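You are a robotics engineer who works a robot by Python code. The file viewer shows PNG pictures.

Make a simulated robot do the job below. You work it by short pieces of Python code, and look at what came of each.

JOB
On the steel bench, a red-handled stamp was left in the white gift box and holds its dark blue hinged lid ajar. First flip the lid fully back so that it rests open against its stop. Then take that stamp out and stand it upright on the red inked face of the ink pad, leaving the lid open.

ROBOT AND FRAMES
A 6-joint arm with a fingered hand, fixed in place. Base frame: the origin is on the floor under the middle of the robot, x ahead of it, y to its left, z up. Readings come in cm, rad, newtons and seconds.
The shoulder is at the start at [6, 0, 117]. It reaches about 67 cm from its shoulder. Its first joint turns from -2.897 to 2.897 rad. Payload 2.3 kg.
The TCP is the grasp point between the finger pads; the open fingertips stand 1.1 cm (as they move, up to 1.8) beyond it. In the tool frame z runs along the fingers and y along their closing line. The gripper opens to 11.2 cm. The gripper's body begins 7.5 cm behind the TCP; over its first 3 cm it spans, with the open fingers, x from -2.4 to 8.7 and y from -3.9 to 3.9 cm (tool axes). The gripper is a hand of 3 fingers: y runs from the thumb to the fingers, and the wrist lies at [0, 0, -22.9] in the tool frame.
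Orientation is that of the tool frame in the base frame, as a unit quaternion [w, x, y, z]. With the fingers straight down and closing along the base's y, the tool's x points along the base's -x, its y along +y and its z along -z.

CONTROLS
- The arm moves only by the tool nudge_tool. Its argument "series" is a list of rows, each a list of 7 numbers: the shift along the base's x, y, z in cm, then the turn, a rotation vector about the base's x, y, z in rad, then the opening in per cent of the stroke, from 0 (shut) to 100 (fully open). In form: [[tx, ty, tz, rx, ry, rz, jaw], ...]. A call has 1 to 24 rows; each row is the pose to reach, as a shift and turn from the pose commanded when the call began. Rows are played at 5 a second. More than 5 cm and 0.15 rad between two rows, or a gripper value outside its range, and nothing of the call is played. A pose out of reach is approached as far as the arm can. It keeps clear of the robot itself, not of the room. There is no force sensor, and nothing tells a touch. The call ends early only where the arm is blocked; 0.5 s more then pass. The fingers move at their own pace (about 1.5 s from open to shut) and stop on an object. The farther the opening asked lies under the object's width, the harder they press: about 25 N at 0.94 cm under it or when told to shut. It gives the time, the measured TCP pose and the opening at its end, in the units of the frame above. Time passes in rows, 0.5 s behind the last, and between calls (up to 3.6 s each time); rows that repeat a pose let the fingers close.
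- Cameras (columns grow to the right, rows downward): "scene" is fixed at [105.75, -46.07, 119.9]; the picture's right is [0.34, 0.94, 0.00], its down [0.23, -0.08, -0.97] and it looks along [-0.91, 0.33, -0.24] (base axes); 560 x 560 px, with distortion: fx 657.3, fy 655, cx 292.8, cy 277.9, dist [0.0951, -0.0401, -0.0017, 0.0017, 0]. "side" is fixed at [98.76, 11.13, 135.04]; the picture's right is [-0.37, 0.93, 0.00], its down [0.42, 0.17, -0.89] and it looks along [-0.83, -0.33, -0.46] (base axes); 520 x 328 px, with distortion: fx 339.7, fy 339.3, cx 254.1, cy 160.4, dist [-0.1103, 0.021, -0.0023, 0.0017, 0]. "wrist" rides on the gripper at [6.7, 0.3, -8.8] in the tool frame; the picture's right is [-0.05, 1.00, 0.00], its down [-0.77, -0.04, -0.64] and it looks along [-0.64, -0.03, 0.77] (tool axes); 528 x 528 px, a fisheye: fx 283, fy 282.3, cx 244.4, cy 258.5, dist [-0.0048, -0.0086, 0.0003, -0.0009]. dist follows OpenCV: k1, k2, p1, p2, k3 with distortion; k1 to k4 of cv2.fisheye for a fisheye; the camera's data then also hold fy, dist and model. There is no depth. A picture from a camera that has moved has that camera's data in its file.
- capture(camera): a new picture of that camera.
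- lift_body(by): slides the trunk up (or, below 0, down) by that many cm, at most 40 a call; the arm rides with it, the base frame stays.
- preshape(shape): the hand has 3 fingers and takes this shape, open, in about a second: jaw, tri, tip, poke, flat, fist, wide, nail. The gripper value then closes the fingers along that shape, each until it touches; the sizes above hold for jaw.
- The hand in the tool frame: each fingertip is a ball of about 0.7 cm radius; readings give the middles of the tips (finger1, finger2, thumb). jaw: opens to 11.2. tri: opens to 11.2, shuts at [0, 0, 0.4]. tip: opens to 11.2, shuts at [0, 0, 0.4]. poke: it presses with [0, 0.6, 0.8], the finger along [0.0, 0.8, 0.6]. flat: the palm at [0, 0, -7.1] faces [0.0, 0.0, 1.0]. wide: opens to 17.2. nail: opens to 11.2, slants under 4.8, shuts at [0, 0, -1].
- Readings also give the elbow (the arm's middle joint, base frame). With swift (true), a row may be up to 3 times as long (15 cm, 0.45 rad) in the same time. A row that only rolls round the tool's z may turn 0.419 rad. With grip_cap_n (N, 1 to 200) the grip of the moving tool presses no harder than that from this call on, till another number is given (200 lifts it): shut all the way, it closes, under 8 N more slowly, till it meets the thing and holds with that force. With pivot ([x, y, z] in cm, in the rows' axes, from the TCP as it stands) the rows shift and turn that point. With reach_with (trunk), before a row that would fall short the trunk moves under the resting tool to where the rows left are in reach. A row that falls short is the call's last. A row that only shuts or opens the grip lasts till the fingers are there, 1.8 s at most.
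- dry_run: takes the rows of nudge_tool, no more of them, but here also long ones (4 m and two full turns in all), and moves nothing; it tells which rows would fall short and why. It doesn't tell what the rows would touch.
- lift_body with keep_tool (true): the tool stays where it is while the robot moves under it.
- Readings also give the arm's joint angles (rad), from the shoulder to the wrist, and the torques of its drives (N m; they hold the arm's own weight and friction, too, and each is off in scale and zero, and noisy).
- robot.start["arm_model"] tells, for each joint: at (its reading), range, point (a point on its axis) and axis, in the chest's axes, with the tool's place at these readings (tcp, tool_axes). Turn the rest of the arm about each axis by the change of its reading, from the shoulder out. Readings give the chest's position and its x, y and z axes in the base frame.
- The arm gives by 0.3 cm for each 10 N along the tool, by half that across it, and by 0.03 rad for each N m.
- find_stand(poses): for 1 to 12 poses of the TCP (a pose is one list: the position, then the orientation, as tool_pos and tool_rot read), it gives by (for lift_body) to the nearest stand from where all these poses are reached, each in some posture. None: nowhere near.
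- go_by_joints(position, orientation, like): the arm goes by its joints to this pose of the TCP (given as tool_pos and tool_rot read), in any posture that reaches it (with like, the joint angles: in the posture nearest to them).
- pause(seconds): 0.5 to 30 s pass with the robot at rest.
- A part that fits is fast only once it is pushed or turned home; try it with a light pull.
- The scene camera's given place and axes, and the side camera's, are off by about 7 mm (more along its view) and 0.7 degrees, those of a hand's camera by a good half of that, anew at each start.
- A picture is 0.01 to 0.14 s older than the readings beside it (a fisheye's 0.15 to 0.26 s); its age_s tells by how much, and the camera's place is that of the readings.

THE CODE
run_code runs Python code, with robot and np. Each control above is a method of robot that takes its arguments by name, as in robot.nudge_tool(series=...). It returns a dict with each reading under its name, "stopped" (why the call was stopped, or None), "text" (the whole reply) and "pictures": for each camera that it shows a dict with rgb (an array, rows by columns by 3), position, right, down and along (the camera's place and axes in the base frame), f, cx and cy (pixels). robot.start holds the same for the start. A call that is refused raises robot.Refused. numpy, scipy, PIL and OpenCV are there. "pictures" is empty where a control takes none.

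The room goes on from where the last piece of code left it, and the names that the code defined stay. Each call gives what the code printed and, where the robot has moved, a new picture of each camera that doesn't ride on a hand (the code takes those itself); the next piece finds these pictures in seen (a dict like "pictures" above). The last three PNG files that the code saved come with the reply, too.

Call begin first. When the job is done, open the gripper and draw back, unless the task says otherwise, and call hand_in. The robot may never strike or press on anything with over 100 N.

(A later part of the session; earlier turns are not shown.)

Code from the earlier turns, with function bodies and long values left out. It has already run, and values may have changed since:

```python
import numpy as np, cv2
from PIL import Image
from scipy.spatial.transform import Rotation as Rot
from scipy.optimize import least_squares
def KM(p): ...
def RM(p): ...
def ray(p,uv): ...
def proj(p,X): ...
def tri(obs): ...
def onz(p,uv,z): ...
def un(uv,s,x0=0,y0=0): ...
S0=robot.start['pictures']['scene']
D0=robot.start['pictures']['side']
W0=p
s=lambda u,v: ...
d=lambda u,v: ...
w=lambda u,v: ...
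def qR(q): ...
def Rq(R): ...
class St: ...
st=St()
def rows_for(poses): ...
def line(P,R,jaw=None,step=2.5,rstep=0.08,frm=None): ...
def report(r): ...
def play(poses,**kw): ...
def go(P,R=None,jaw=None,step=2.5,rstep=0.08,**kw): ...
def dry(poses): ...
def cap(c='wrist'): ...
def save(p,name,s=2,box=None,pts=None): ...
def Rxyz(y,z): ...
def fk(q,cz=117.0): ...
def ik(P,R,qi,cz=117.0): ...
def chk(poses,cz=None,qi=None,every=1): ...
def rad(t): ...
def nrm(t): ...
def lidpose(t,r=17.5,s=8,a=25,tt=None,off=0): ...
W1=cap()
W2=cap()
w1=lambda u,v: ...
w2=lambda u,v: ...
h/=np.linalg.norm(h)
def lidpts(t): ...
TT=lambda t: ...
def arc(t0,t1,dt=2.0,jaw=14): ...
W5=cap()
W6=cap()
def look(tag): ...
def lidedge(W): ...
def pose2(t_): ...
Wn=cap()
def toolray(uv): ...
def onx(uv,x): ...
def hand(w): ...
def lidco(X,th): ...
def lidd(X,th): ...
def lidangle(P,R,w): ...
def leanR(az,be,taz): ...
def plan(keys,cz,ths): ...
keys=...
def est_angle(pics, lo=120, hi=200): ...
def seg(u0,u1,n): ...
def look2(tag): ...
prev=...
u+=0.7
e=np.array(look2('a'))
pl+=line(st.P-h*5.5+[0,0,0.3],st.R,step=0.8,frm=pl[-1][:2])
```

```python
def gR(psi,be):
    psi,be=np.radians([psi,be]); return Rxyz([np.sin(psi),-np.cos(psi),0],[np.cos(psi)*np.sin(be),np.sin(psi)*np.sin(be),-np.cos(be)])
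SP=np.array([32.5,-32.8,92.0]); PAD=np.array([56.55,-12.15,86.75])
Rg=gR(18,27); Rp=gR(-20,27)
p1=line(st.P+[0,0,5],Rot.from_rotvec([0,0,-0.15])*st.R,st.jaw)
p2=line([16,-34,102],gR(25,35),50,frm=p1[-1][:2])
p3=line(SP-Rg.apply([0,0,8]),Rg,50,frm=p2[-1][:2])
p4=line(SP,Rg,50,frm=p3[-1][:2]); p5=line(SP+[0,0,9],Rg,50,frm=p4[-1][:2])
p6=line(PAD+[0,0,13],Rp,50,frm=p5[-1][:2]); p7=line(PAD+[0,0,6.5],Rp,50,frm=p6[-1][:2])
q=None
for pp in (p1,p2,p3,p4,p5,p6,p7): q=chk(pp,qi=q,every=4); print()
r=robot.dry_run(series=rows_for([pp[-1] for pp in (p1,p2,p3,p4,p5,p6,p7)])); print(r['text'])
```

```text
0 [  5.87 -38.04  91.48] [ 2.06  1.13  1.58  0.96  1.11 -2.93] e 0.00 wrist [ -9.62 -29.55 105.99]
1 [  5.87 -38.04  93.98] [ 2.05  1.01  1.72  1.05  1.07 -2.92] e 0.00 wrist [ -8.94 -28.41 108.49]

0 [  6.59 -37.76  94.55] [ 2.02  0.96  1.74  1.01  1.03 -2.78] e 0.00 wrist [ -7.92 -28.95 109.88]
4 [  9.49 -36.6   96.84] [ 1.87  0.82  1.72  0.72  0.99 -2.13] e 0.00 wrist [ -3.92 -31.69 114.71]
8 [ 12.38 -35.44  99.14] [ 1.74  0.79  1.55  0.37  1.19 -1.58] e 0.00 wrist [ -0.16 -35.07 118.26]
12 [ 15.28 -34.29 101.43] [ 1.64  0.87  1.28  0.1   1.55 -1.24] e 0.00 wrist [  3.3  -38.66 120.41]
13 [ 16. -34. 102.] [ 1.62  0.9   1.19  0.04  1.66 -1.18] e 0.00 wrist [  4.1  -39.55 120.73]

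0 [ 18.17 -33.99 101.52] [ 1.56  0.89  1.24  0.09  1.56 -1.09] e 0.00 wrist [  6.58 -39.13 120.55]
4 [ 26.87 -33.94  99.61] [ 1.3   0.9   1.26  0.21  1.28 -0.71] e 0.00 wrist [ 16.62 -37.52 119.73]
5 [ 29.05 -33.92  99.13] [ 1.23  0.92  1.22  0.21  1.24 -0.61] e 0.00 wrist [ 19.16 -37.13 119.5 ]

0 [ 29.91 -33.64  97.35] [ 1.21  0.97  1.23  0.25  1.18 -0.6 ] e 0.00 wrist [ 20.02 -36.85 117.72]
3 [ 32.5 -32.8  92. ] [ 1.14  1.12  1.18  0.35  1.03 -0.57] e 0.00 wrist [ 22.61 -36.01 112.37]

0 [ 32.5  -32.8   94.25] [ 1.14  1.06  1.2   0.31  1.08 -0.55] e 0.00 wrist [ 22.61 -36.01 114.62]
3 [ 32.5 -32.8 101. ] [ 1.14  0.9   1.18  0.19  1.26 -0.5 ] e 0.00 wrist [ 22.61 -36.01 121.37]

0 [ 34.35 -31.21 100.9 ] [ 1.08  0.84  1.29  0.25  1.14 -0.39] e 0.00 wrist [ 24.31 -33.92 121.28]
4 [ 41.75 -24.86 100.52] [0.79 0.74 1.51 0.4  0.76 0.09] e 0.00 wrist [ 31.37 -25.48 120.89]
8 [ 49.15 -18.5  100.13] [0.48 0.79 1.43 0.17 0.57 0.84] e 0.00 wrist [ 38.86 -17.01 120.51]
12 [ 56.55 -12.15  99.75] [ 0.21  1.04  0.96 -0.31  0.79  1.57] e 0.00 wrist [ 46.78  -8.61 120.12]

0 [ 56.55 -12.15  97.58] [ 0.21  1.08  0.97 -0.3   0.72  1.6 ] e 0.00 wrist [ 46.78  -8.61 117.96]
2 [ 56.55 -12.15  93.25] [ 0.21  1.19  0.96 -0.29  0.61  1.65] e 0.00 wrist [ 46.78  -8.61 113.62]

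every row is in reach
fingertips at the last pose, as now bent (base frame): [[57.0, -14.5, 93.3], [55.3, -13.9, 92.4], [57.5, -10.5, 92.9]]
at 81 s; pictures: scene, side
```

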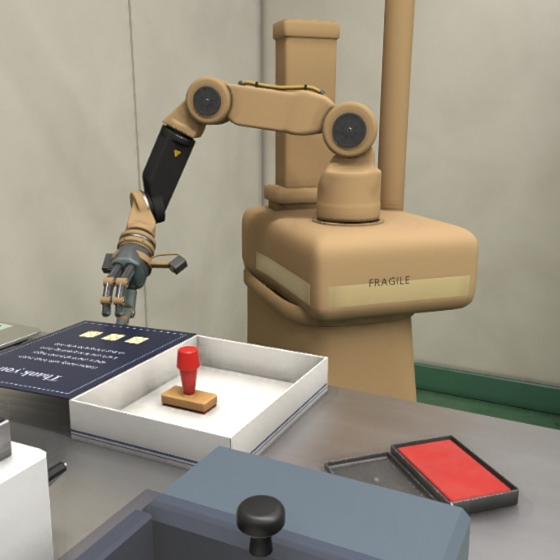

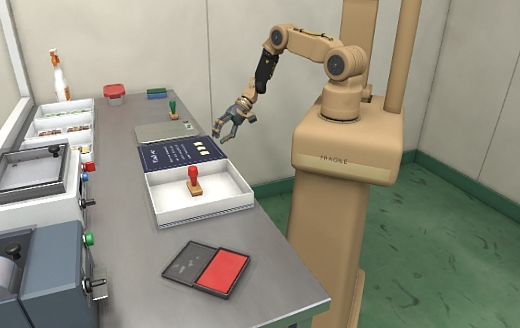

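```python
Rg=gR(18,24); Rp=gR(-20,24)
p3=line(SP-Rg.apply([0,0,8]),Rg,50,frm=p2[-1][:2])
play(p1+p2); robot.pause(seconds=0.6); Wa=cap()
play(p3); st.r=robot.pause(seconds=0.6); report(st.r); print(st.r['fingertips']); Wb=cap(); Sb=cap('scene'); Db=cap('side')
save(Wb,'w.png',pts=np.array([[32.5,-32.8,93],[32.5,-32.8,87.5]]+list(qR(st.r['tool_rot']).apply(st.r['fingertips'])+st.r['tool_pos'])))
save(Wa,'wa.png',pts=np.array([[32.5,-32.8,93],[32.5,-32.8,87.5]]))
a=Image.fromarray(Sb['rgb']).crop((150,335,230,425)).resize((640,720),Image.LANCZOS); b=Image.fromarray(Db['rgb']).crop((175,158,215,203)).resize((640,720),Image.LANCZOS)
Image.fromarray(np.hstack([a,b])).save('s.png')
```

```text
t 84.1 pos [16.11, -34.38, 101.89] err [ 0.11 -0.38 -0.11] rerr [-0.3 -0.1 -0. ] w 5.49 stopped None q [1.614, 0.913, 0.0, 1.178, 0.042, 1.663, -1.176] chest z 117.12
t 86.4 pos [29.47, -33.92, 99.16] err [ 0.06 -0.11 -0.15] rerr [-0.2 -0.1 -0. ] w 5.53 stopped None q [1.189, 0.918, 0.0, 1.197, 0.145, 1.232, -0.524] chest z 117.12
t 87.0 pos [29.46, -33.93, 99.15] err [ 0.05 -0.12 -0.16] rerr [-0.2 -0.1 -0. ] w 5.53 stopped None q [1.189, 0.918, 0.0, 1.199, 0.147, 1.23, -0.525] chest z 117.12
[[0.98, 3.56, 0.44], [-1.01, 3.38, 0.39], [0.03, -3.46, 0.46]]
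at 87 s; pictures: scene, side, w.png, wa.png, s.png
```

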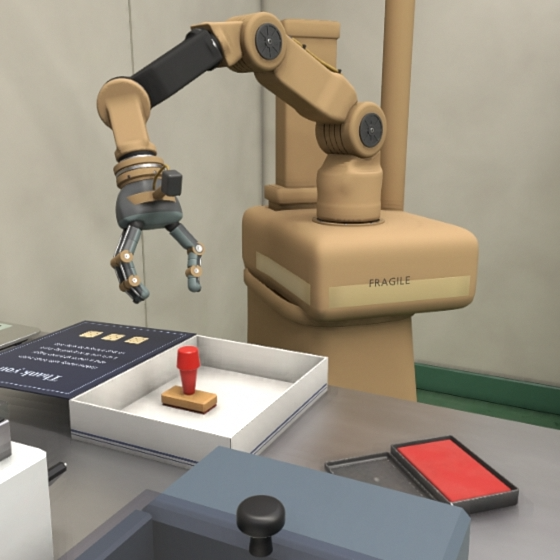

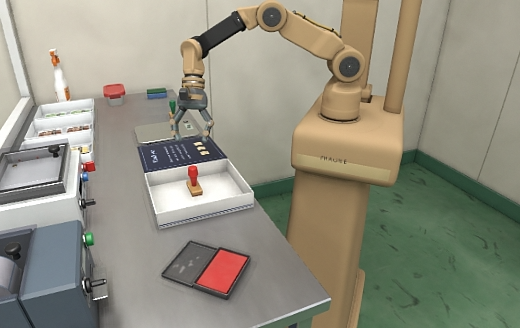

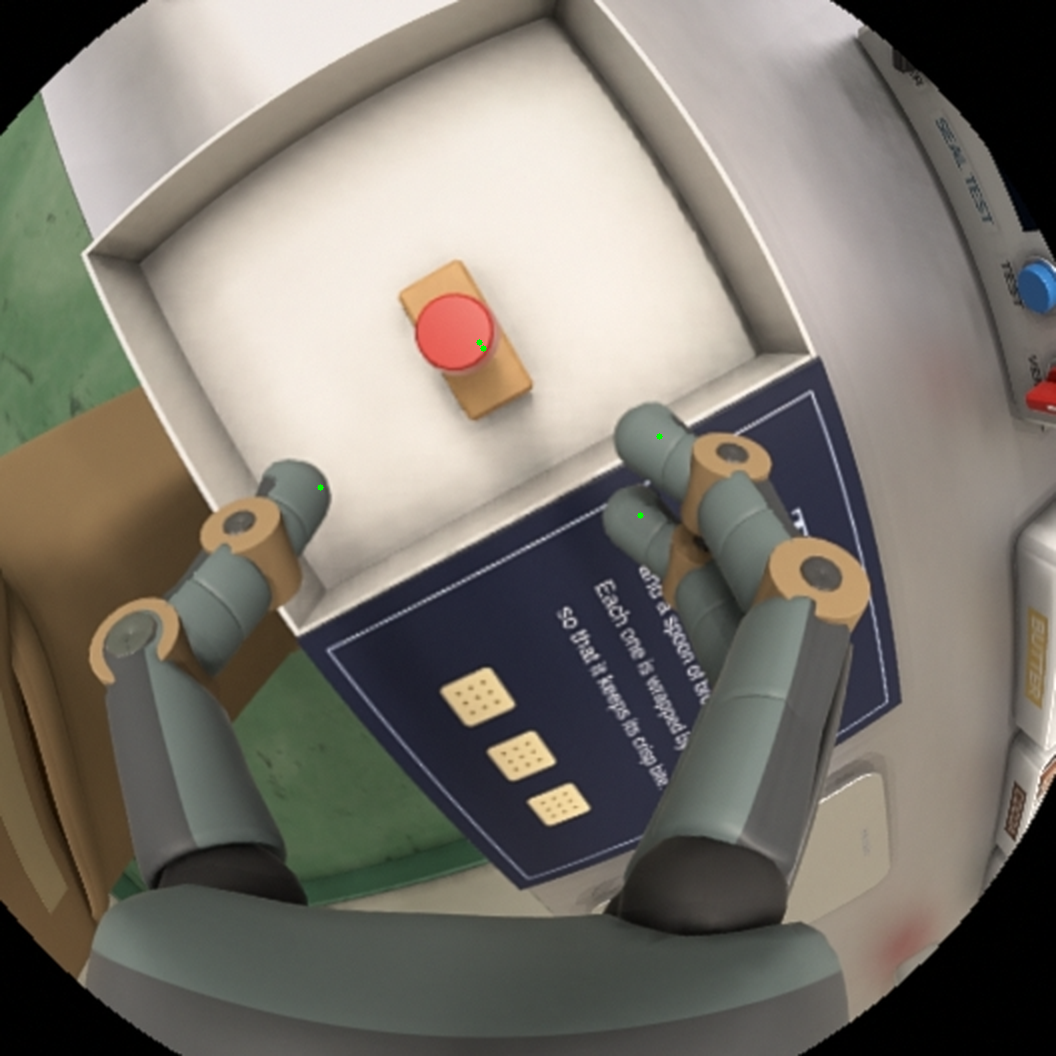

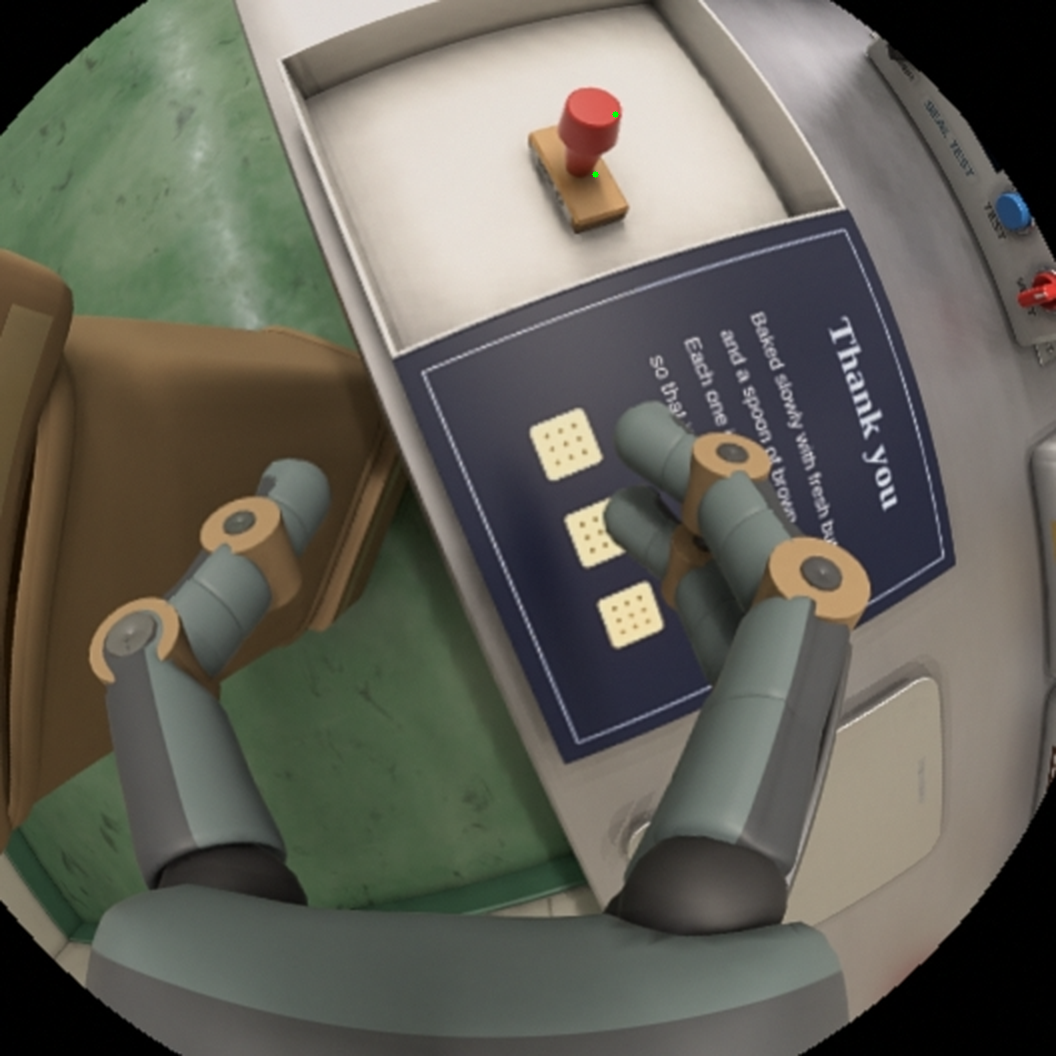

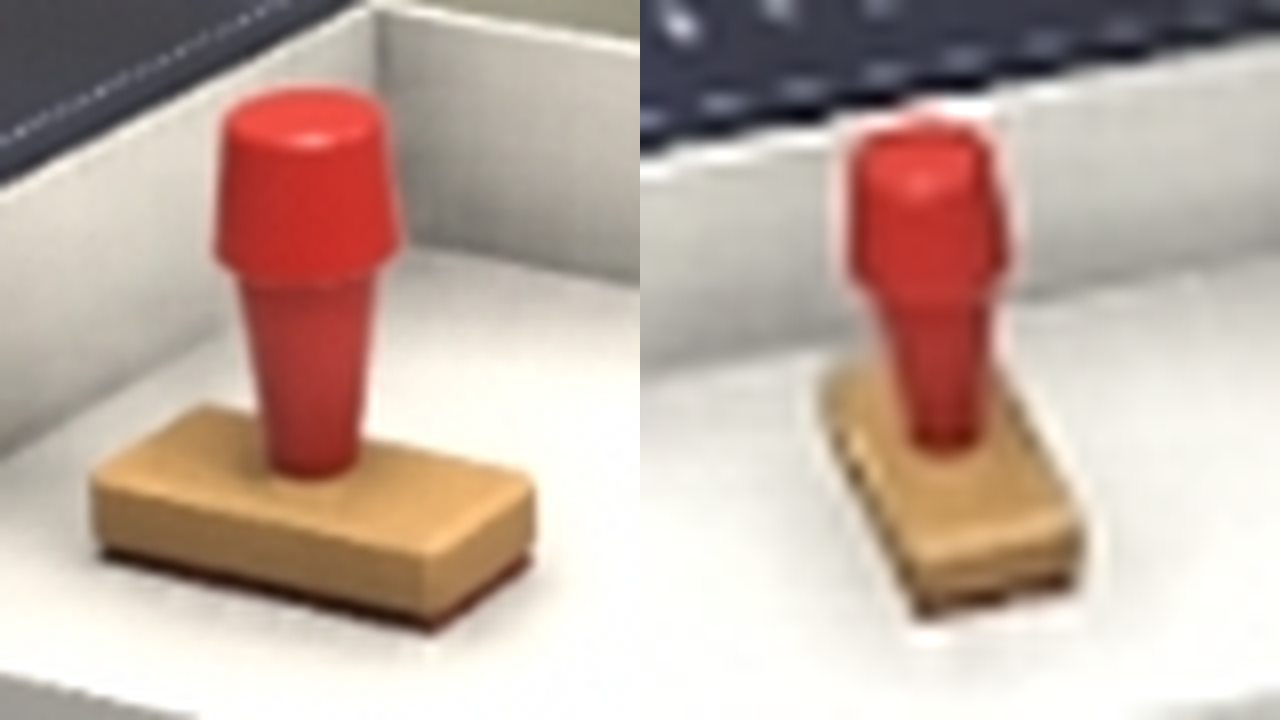

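```python
def corr(p,x):
    R=RM(p); q=dict(p); Rn=Rot.from_rotvec(x[3:]).as_matrix()@R
    q['position']=np.array(p['position'])+R.T@x[:3]; q['right'],q['down'],q['along']=Rn; return q
W=lambda P_,u,v:('w',P_,un((u,v),2))
Ss=lambda u,v:('s',S0,un((u,v),3,0,250)); Dd=lambda u,v:('d',D0,un((u,v),5,100,110))
S8=lambda u,v:('s',S0,un((u,v),8,150,335)); D16=lambda u,v:('d',D0,un((u-640,v),16,175,158))
OB={'top':[W(Wb,454,331),W(Wa,592,107),W(W5,603,314),W(W6,723,277),W(Wn,793,294),S8(305,117),D16(916,152)],
'A':[Ss(692,565),Dd(283,520),W(W0,152,447),W(W1,540,557),W(W5,808,568),W(W6,850,432),W(Wn,831,372)],
'B':[Ss(983,322),Dd(768,410),W(W1,538,203),W(W2,841,222),W(Wb,84,255),W(Wa,282,61),W(Wn,933,97)],
'E':[Ss(941,109),Dd(755,232),W(W0,201,216),W(W1,504,234),W(W2,913,264)],
'p1':[Ss(1193,594),Dd(602,697),W(W0,347,428),W(W1,728,398)],'p2':[Ss(1348,569),Dd(741,735),W(W0,424,424),W(W1,794,343),W(W2,968,364)],
'p3':[Ss(1533,718),Dd(634,916),W(W0,438,522),W(W1,850,432),W(W2,991,432)],'p4':[Ss(1355,753),Dd(480,866),W(W0,367,524),W(W2,948,473)],
'k1':[W(Wb,459,259),S8(428,548),W(W6,755,249)],'k2':[W(Wb,398,298),S8(537,480),W(W6,760,205),W(Wa,528,135)],'k3':[W(Wb,472,420),S8(205,405),W(Wa,574,224),W(W6,643,190)],'k4':[W(Wb,533,386),S8(90,475),W(Wa,628,204),W(W6,640,235)],
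'kb':[S8(433,632),D16(920,620)]}
Rb=qR(st.r['tool_rot']); Pb=np.array(st.r['tool_pos'])
FT=[(Rb.apply(a)+Pb,un(b,2)) for a,b in [((0,-3.48,.4),(296,494)),((1,3.46,.4),(651,438)),((-1,3.46,.4),(634,518))]]
names=list(OB); X0=np.array([tri([(p_,uv) for _,p_,uv in OB[n]])[0] for n in names])
def resid(x):
    C={'w':x[:6],'s':x[6:12],'d':x[12:18]}; X=x[18:].reshape(-1,3); o=[]
    for n,Xi in zip(names,X):
        for c,p_,uv in OB[n]: o+=list((proj(corr(p_,C[c]),Xi)-uv)/(1.5 if c=='w' else 0.6))
    for Xi,uv in FT: o+=list((proj(corr(Wb,C['w']),Xi)-uv)/1.5)
    o+=list(x[:3]/.3)+list(x[3:6]/.007)+list(x[6:9]/.6)+list(x[9:12]/.01)+list(x[12:15]/.6)+list(x[15:18]/.01)
    return np.array(o)
sol=least_squares(resid,np.r_[np.zeros(18),X0.ravel()],loss='soft_l1'); x=sol.x
CAL={'w':x[:6],'s':x[6:12],'d':x[12:18]}; PTS=dict(zip(names,x[18:].reshape(-1,3)))
for c in CAL: print(c,CAL[c][:3],np.degrees(CAL[c][3:]))
for n,a in zip(names,X0): print(n,PTS[n],a)
print(np.round(resid(x),1))
```

```text
w [ 0.38 -0.11  0.46] [ 0.11  0.23 -0.42]
s [0.21 0.28 1.13] [ 0.26 -0.03  0.34]
d [-0.11 -0.1   0.82] [ 0.5  -0.14  0.07]
top [ 32.63 -32.31  92.39] [ 32.29 -32.28  92.76]
A [ 49.98 -31.74  89.6 ] [ 49.72 -31.81  89.8 ]
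B [ 33.38 -15.06  89.52] [ 32.9  -15.08  89.89]
E [ 31.97 -16.37  98.51] [ 31.57 -16.52  99.01]
p1 [ 51.75 -15.01  86.53] [ 51.46 -15.22  86.65]
p2 [51.73 -8.99 86.46] [51.49 -9.03 86.7 ]
p3 [61.44 -8.98 86.51] [61.3  -8.86 86.59]
p4 [ 61.55 -15.14  86.63] [ 61.43 -15.07  86.79]
k1 [ 35.78 -31.26  86.81] [ 35.48 -31.08  87.14]
k2 [ 33.73 -29.21  86.69] [ 33.41 -29.08  87.15]
k3 [ 29.54 -33.39  86.76] [ 29.24 -33.29  87.19]
k4 [ 31.58 -35.4   86.79] [ 31.33 -35.27  87.2 ]
kb [ 35.75 -31.26  85.5 ] [ 35.45 -31.69  85.97]
[-0.5  0.6  0.8  0.3  1.2 -0.1 -0.2  1.1  0.6  0.6 -0.2  0.1  1.2  0.4 -0.1 -0.2 -0.6 -0.  -1.   0.8  0.9 -0.9  1.2 -0.7 -0.6  0.1  0.1 -0.3 -1.8
  0.1  0.1  0.2  1.5 -0.6 -0.1 -0.1  0.2 -0.4 -0.9 -0.4  0.5 -0.1 -0.1  0.1 -0.5 -0.8 -0.3 -0.1  2.  -0.  -0.4 -0.6 -0.4  0.1  0.4  0.2 -0.3  0.5
  1.7 -0.2  0.  -0.4 -0.7  0.8 -1.1 -0.1  1.5 -0.3 -0.5 -2.   0.2  0.1  0.1 -0.4 -1.  -0.9  1.2 -0.2 -0.6  0.6  0.2  0.2  0.3 -0.8 -0.   0.1 -1.
  0.6  0.1  0.3  0.7  0.  -2.6  1.  -0.3 -0.4  0.2 -0.1 -0.8 -0.1  0.4  0.1 -0.6  0.3  0.1  0.1  1.4  0.2  0.3  0.1 -0.3 -0.1  0.5  0.   0.5  1.4
 -0.4  1.3 -0.1 -0.1  0.   0.4  0.2  0.1 -2.1 -0.7  0.  -0.2  1.3 -0.4  1.5  0.3  0.6 -1.1  0.4  0.5  1.9  0.4 -0.1  0.6 -0.2 -0.2  1.4  0.9 -0.2
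  0.1]
at 87 s; pictures: none, as the robot has not moved
```

```python
K=np.array([32.65,-32.31,91.2]); PG=K-Rg.apply([0,0,0.4])
bias=np.array([0.05,-0.15,-0.08])
go(PG-bias-Rg.apply([0,0,4]),Rg,45,step=1.5); go(PG-bias,Rg,45,step=0.8); st.r=robot.pause(seconds=0.6); report(st.r); print(PG)
def both(name,X,sS=10,sD=18):
    S=corr(cap('scene'),CAL['s']); D=corr(cap('side'),CAL['d']); ims=[]
    for p_,sc in ((S,sS-3),(D,sD-5)):
        u_,v_=proj(p_,X); w_=int(640/sc/2); h_=int(800/sc/2); b=(int(u_)-w_,int(v_)-h_,int(u_)+w_,int(v_)+h_)
        ims.append(np.array(Image.fromarray(p_['rgb']).crop(b).resize((640,800),Image.LANCZOS)))
    Image.fromarray(np.hstack(ims)).save(name); return S,D
Wc=corr(cap(),CAL['w']); save(Wc,'w.png',pts=np.array([PTS['top'],K]))
both('s.png',K-[0,0,1]);
```

```text
t 87.9 pos [31.15, -32.8, 95.25] err [ 0.25 -0.09 -0.05] rerr [-0.2 -0.1 -0. ] w 5.05 stopped None q [1.143, 0.995, 0.0, 1.251, 0.244, 1.072, -0.511] chest z 117.12
t 89.6 pos [32.49, -32.26, 91.54] err [ 0.04 -0.05 -0.11] rerr [-0.2 -0.1 -0. ] w 5.03 stopped None q [1.103, 1.107, 0.0, 1.208, 0.305, 0.984, -0.496] chest z 117.12
t 90.2 pos [32.53, -32.28, 91.55] err [ 0.08 -0.07 -0.1 ] rerr [-0.2 -0.1 -0. ] w 5.03 stopped None q [1.103, 1.107, 0.0, 1.206, 0.305, 0.984, -0.496] chest z 117.12
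[ 32.5  -32.36  91.57]
at 90 s; pictures: scene, side, w.png, s.png
```

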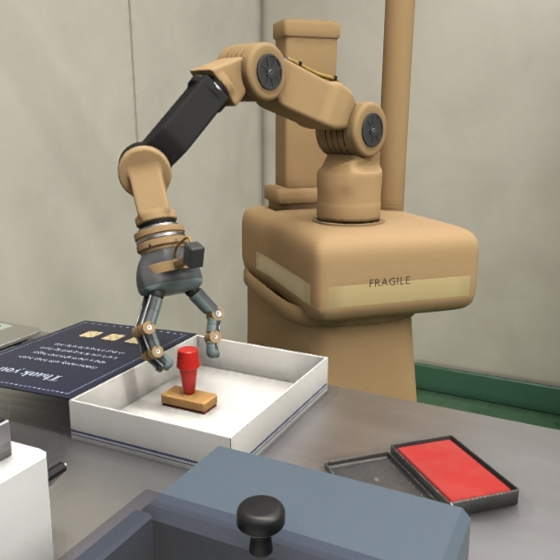

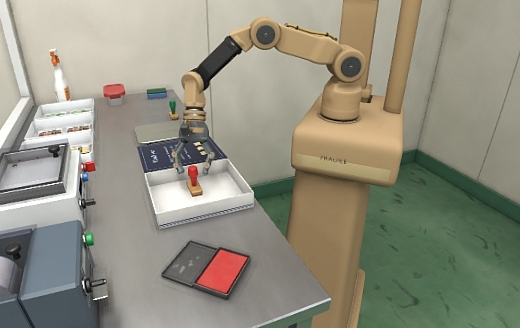

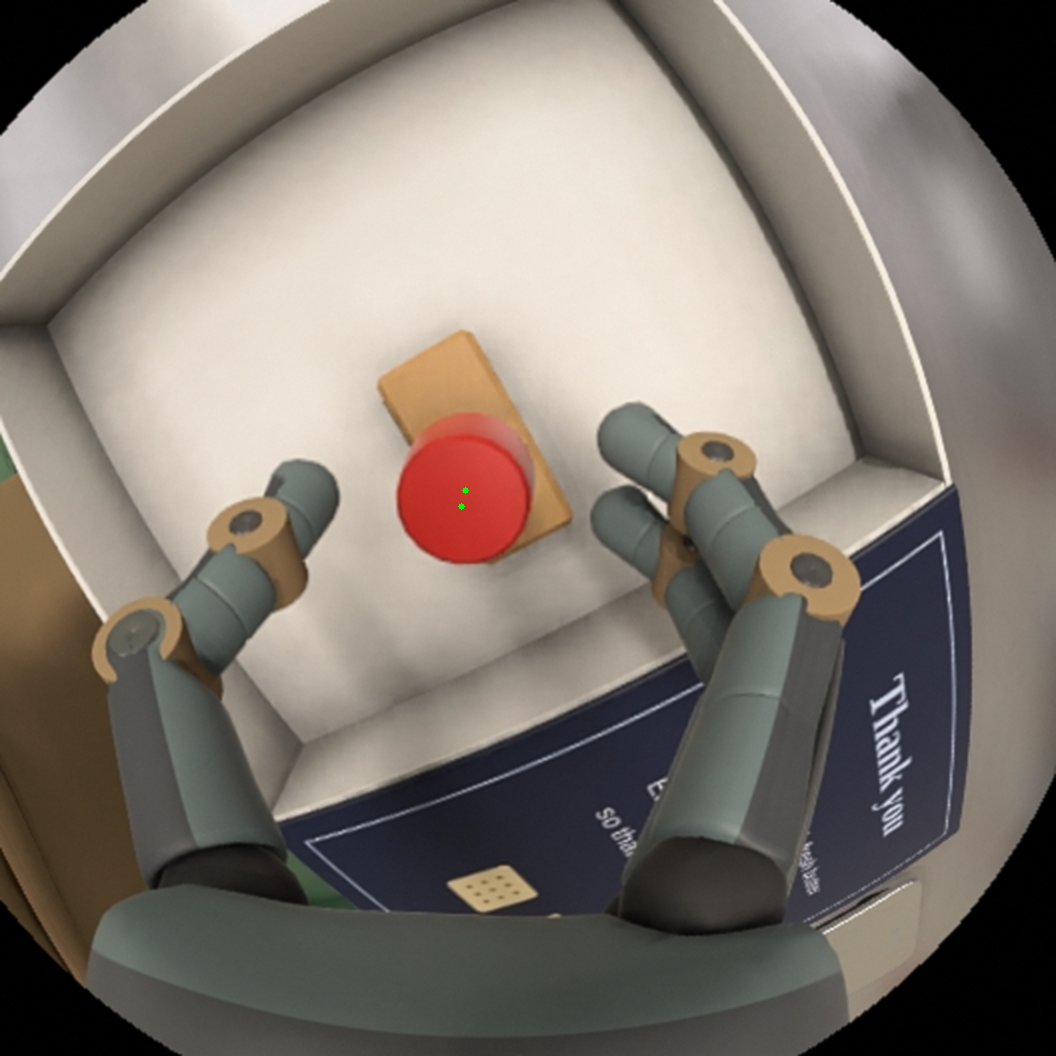

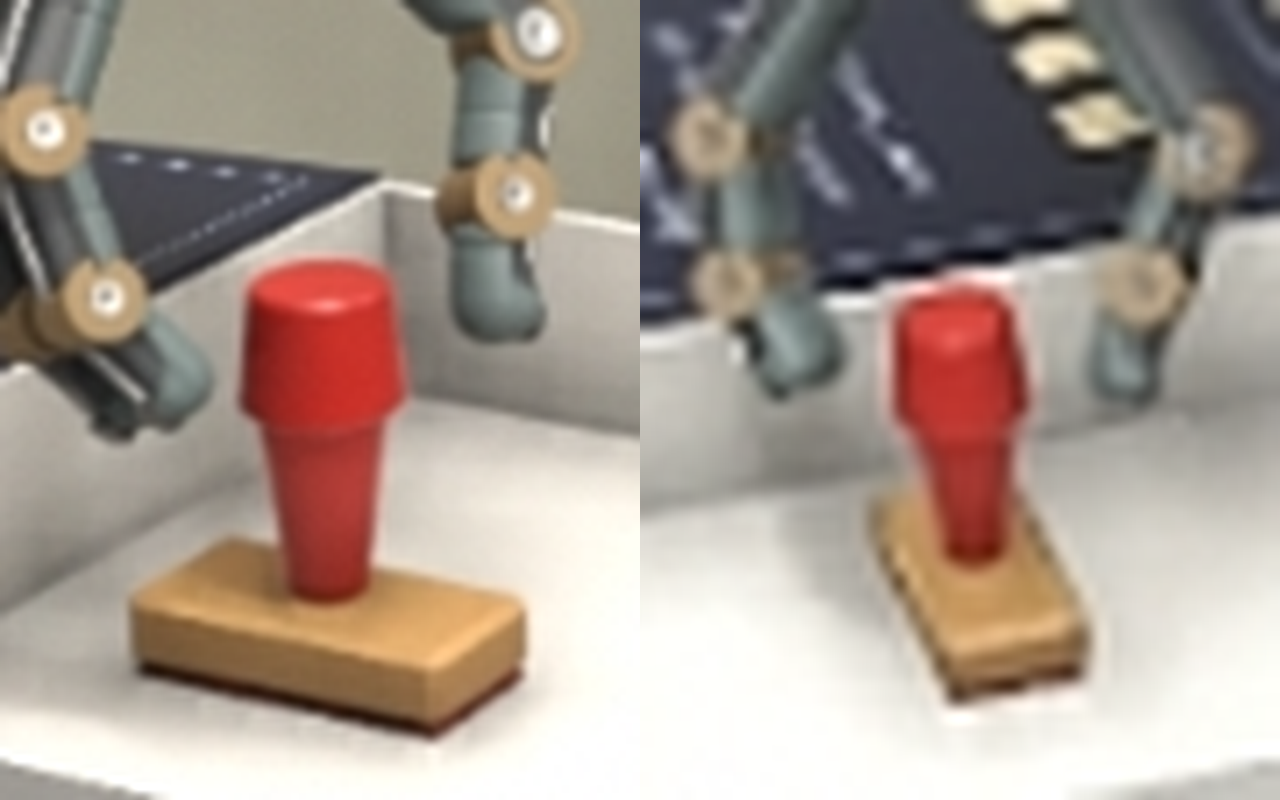

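```python
dpsi=np.array([np.cos(np.radians(18)),np.sin(np.radians(18)),0])
Pn=st.P+dpsi*0.12
play([(Pn,Rg,38),(Pn,Rg,30)])
r=play([(Pn,Rg,0)]*8,grip_cap_n=6); st.r=robot.pause(seconds=0.8); report(st.r); print(st.r['fingertips'])
Wd=corr(cap(),CAL['w']); save(Wd,'w.png',pts=np.array([PTS[k] for k in ('top','k1','k2','k3','k4')]))
both('s.png',K-[0,0,1]);
```

```text
t 91.4 pos [32.57, -32.26, 91.62] err [ 0.01 -0.09 -0.03] rerr [-0.2 -0.1 -0. ] w 3.36 stopped None q [1.1, 1.105, 0.0, 1.208, 0.305, 0.983, -0.494] chest z 117.12
t 93.5 pos [32.62, -32.3, 91.62] err [ 0.06 -0.13 -0.03] rerr [-0.2 -0.1 -0. ] w 1.98 stopped None q [1.1, 1.108, 0.0, 1.203, 0.304, 0.986, -0.49] chest z 117.12
t 94.3 pos [32.62, -32.3, 91.62] err [ 0.06 -0.13 -0.03] rerr [-0.2 -0.1 -0. ] w 1.98 stopped None q [1.1, 1.108, 0.0, 1.203, 0.304, 0.986, -0.49] chest z 117.12
[[0.94, 1.5, 0.39], [-1.01, 1.73, 0.37], [0.01, -1.75, 0.42]]
at 94 s; pictures: scene, side, w.png, s.png
```

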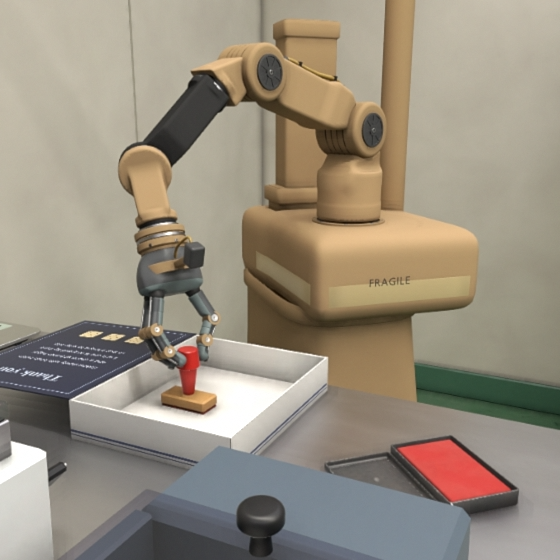

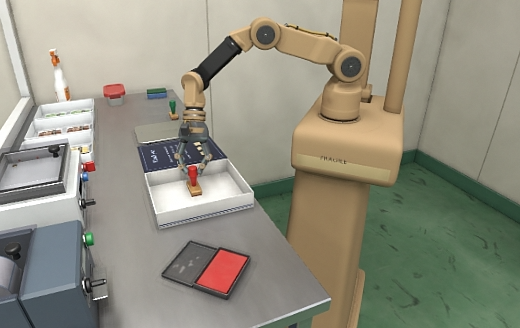

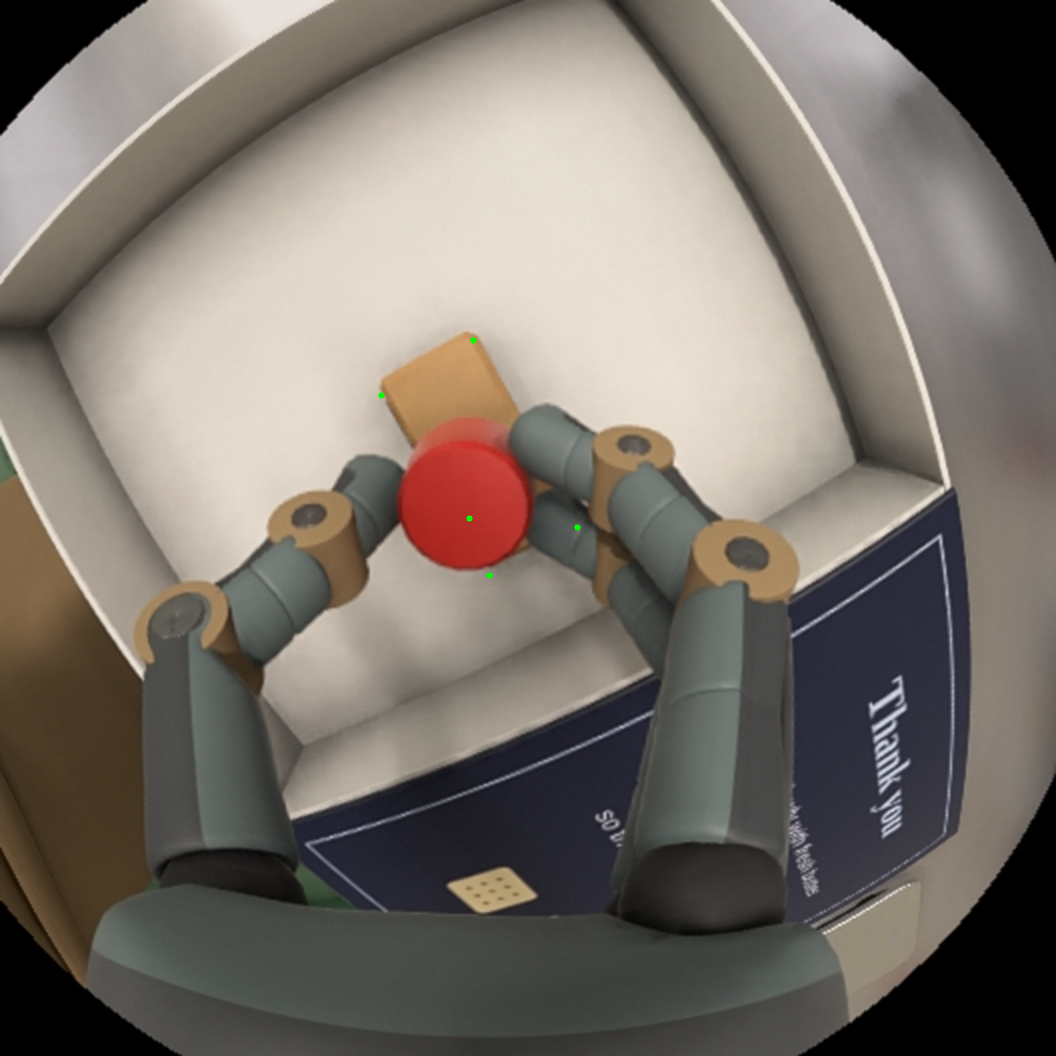

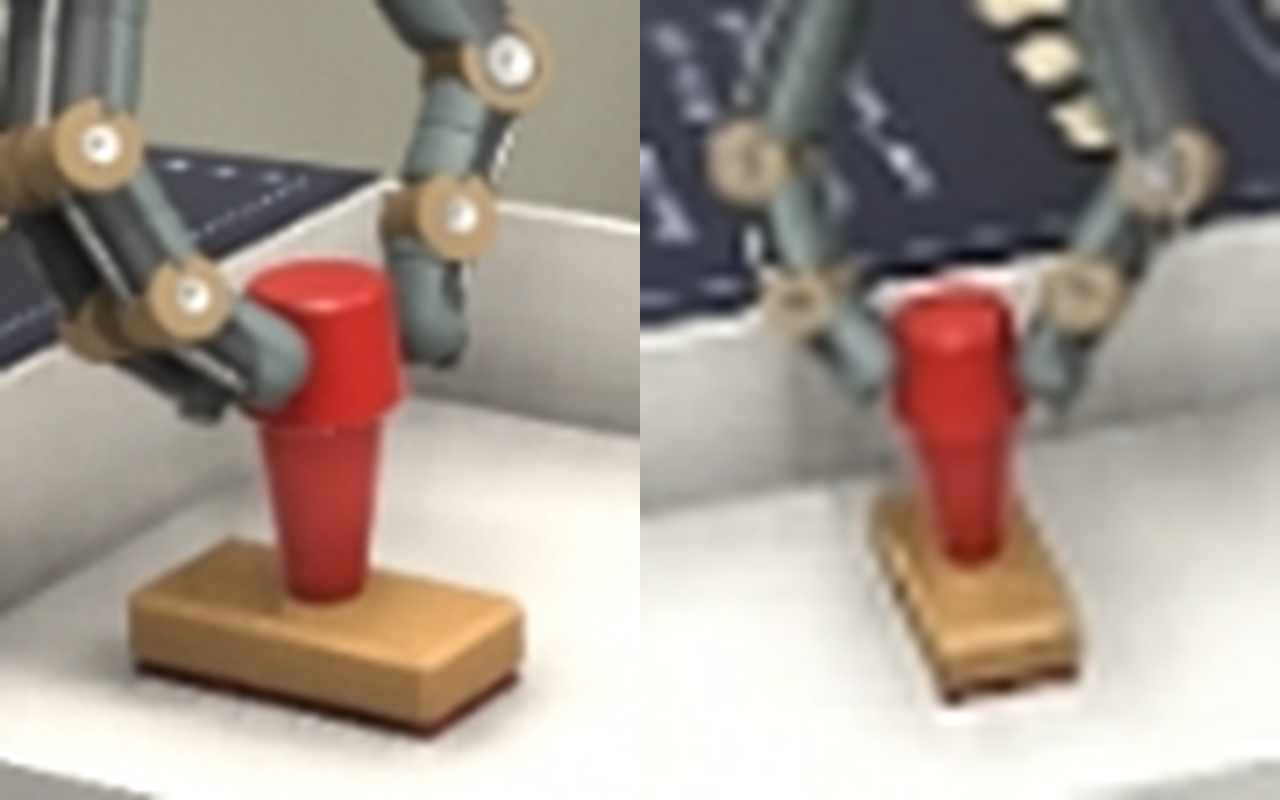

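```python
zg=st.r['tool_pos'][2]; Pgr=np.array(st.r['tool_pos']); Rgr=qR(st.r['tool_rot'])
go(st.P+[0,0,2],Rg,0,step=0.5); st.r=robot.pause(seconds=0.8); report(st.r); print(st.r['fingertips'])
We=corr(cap(),CAL['w']); save(We,'w.png')
both('s.png',K+[0,0,1]);
```

```text
t 95.4 pos [32.64, -32.43, 93.67] err [ 0.08 -0.26  0.02] rerr [-0.3 -0.1 -0.1] w 1.97 stopped None q [1.1, 1.047, 0.0, 1.223, 0.274, 1.025, -0.476] chest z 117.12
t 96.2 pos [32.64, -32.42, 93.63] err [ 0.08 -0.25 -0.02] rerr [-0.2 -0.1 -0. ] w 1.97 stopped None q [1.101, 1.049, 0.0, 1.222, 0.274, 1.026, -0.476] chest z 117.12
[[0.94, 1.5, 0.39], [-1.01, 1.73, 0.37], [0.01, -1.75, 0.42]]
at 96 s; pictures: scene, side, w.png, s.png
```

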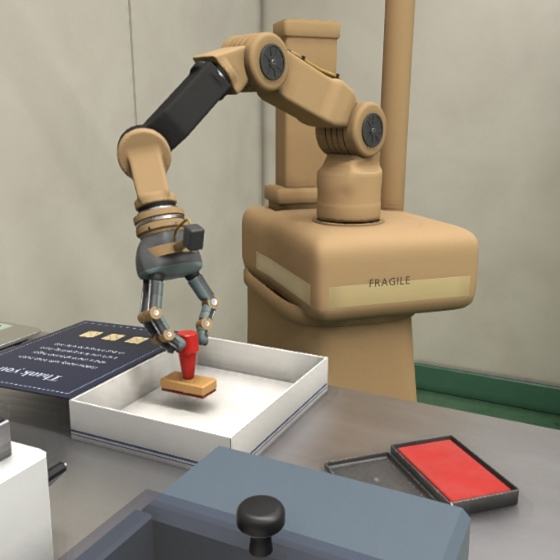

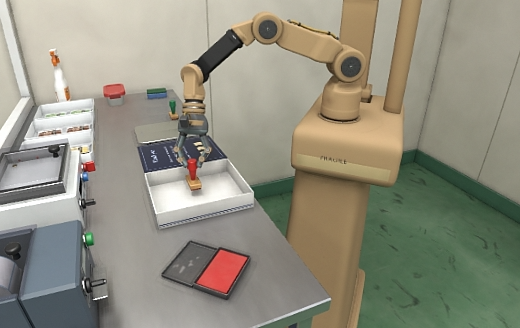

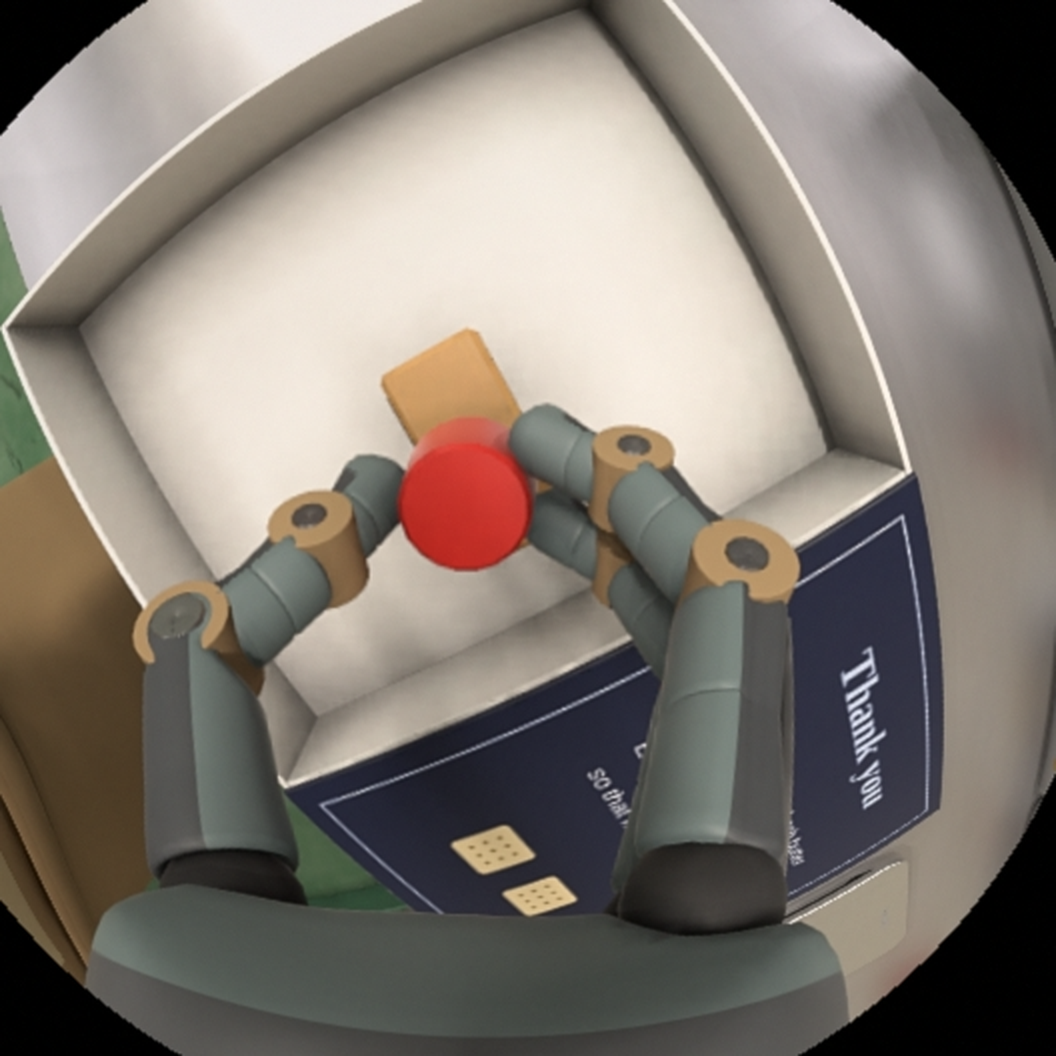

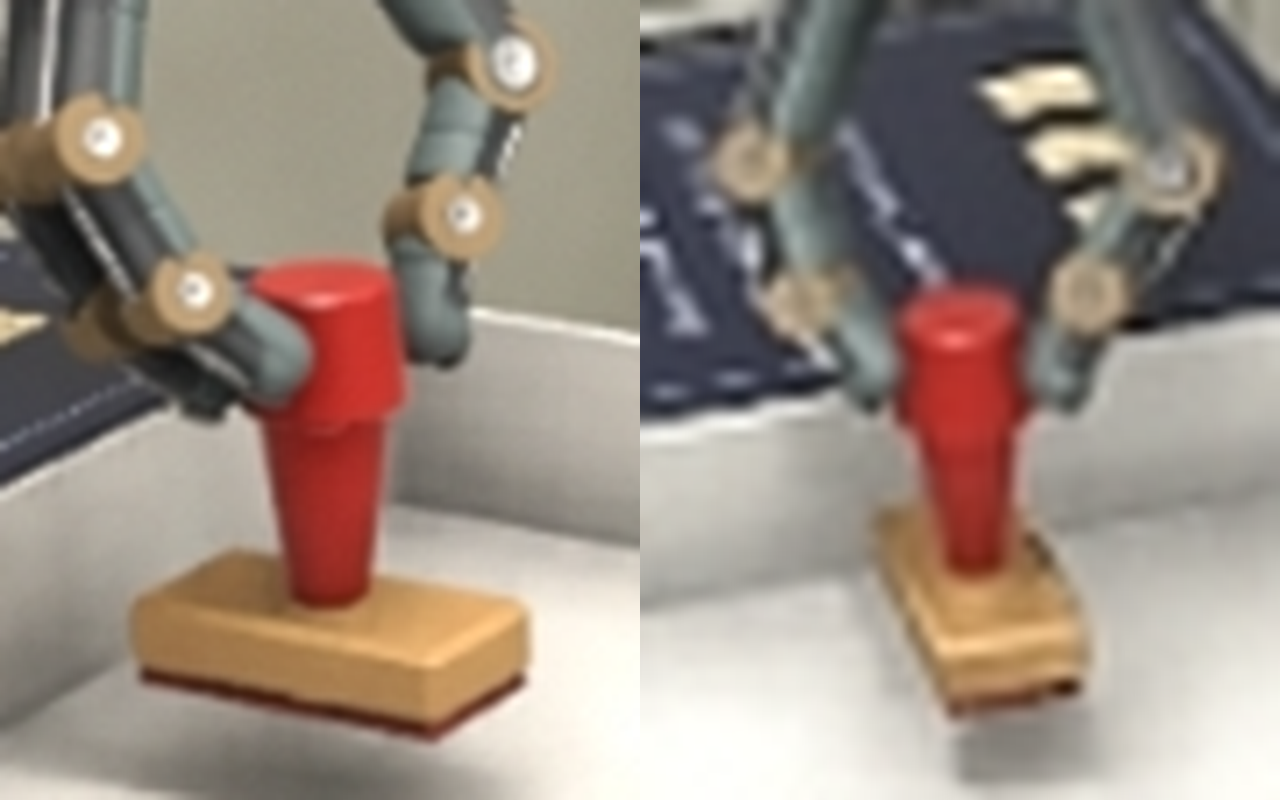

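```python
PC=np.mean([PTS[k] for k in ('p1','p2','p3','p4')],0); print(PC)
PP=np.array([PC[0]-0.15,PC[1]+0.05,zg+(PC[2]-85.42)]); print(PP)
p5=line(st.P+[0,0,7],Rg,0,step=1.2); p6=line(PP-bias+[0,0,7.5],Rp,0,step=1.6,frm=p5[-1][:2]); p7=line(PP-bias+[0,0,3],Rp,0,step=1.0,frm=p6[-1][:2])
chk(p5+p6+p7+line(PP-bias,Rp,0,frm=p7[-1][:2]),every=6)
play(p5); play(p6); play(p7); st.r=robot.pause(seconds=0.8); report(st.r); print(st.r['fingertips'])
Wf=corr(cap(),CAL['w']); save(Wf,'w.png',pts=np.array([PTS[k] for k in ('p1','p2','p3','p4')]))
Sf,Df=both('s.png',PC+[0,0,4],8,14);
```

```text
[ 56.62 -12.03  86.53]
[ 56.47 -11.98  92.73]
0 [ 32.56 -32.17  94.81] [ 1.1   1.01  1.24  0.26  1.05 -0.47] e 0.00 wrist [ 23.7  -35.05 115.7 ]
6 [ 33.75 -31.16 100.63] [ 1.06  0.84  1.28  0.19  1.15 -0.36] e 0.00 wrist [ 24.8  -33.74 121.52]
12 [ 40.91 -25.05 100.53] [0.79 0.75 1.47 0.29 0.82 0.13] e 0.00 wrist [ 31.62 -25.82 121.42]
18 [ 48.07 -18.95 100.43] [0.5  0.79 1.39 0.1  0.67 0.81] e 0.00 wrist [ 38.81 -17.87 121.32]
24 [ 55.22 -12.85 100.33] [ 0.24  1.01  0.96 -0.27  0.87  1.44] e 0.00 wrist [ 46.37  -9.96 121.22]
30 [ 56.42 -11.83  95.81] [ 0.21  1.17  0.85 -0.31  0.82  1.56] e 0.00 wrist [ 47.66  -8.66 116.7 ]
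32 [ 56.42 -11.83  92.81] [ 0.21  1.25  0.83 -0.29  0.75  1.59] e 0.00 wrist [ 47.66  -8.66 113.7 ]
t 97.9 pos [32.72, -32.41, 100.75] err [ 0.16 -0.24  0.1 ] rerr [-0.2 -0.1 -0. ] w 1.97 stopped None q [1.1, 0.881, 0.0, 1.197, 0.143, 1.227, -0.424] chest z 117.12
t 103.2 pos [56.6, -12.0, 100.41] err [ 0.18 -0.17  0.1 ] rerr [-0.2  0.   0. ] w 1.9 stopped None q [0.209, 1.091, 0.0, 0.792, -0.339, 0.983, 1.485] chest z 116.95
t 104.6 pos [56.52, -12.07, 95.8] err [ 0.1  -0.24 -0.01] rerr [-0.2  0.   0. ] w 1.9 stopped None q [0.209, 1.18, 0.0, 0.829, -0.305, 0.834, 1.543] chest z 116.95
t 105.4 pos [56.51, -12.06, 95.82] err [ 0.09 -0.23  0.01] rerr [-0.2  0.   0. ] w 1.9 stopped None q [0.209, 1.18, 0.0, 0.829, -0.305, 0.834, 1.543] chest z 116.95
[[1.02, 1.58, 0.53], [-0.94, 1.67, 0.5], [-0.01, -1.66, 0.29]]
at 105 s; pictures: scene, side, w.png, s.png
```

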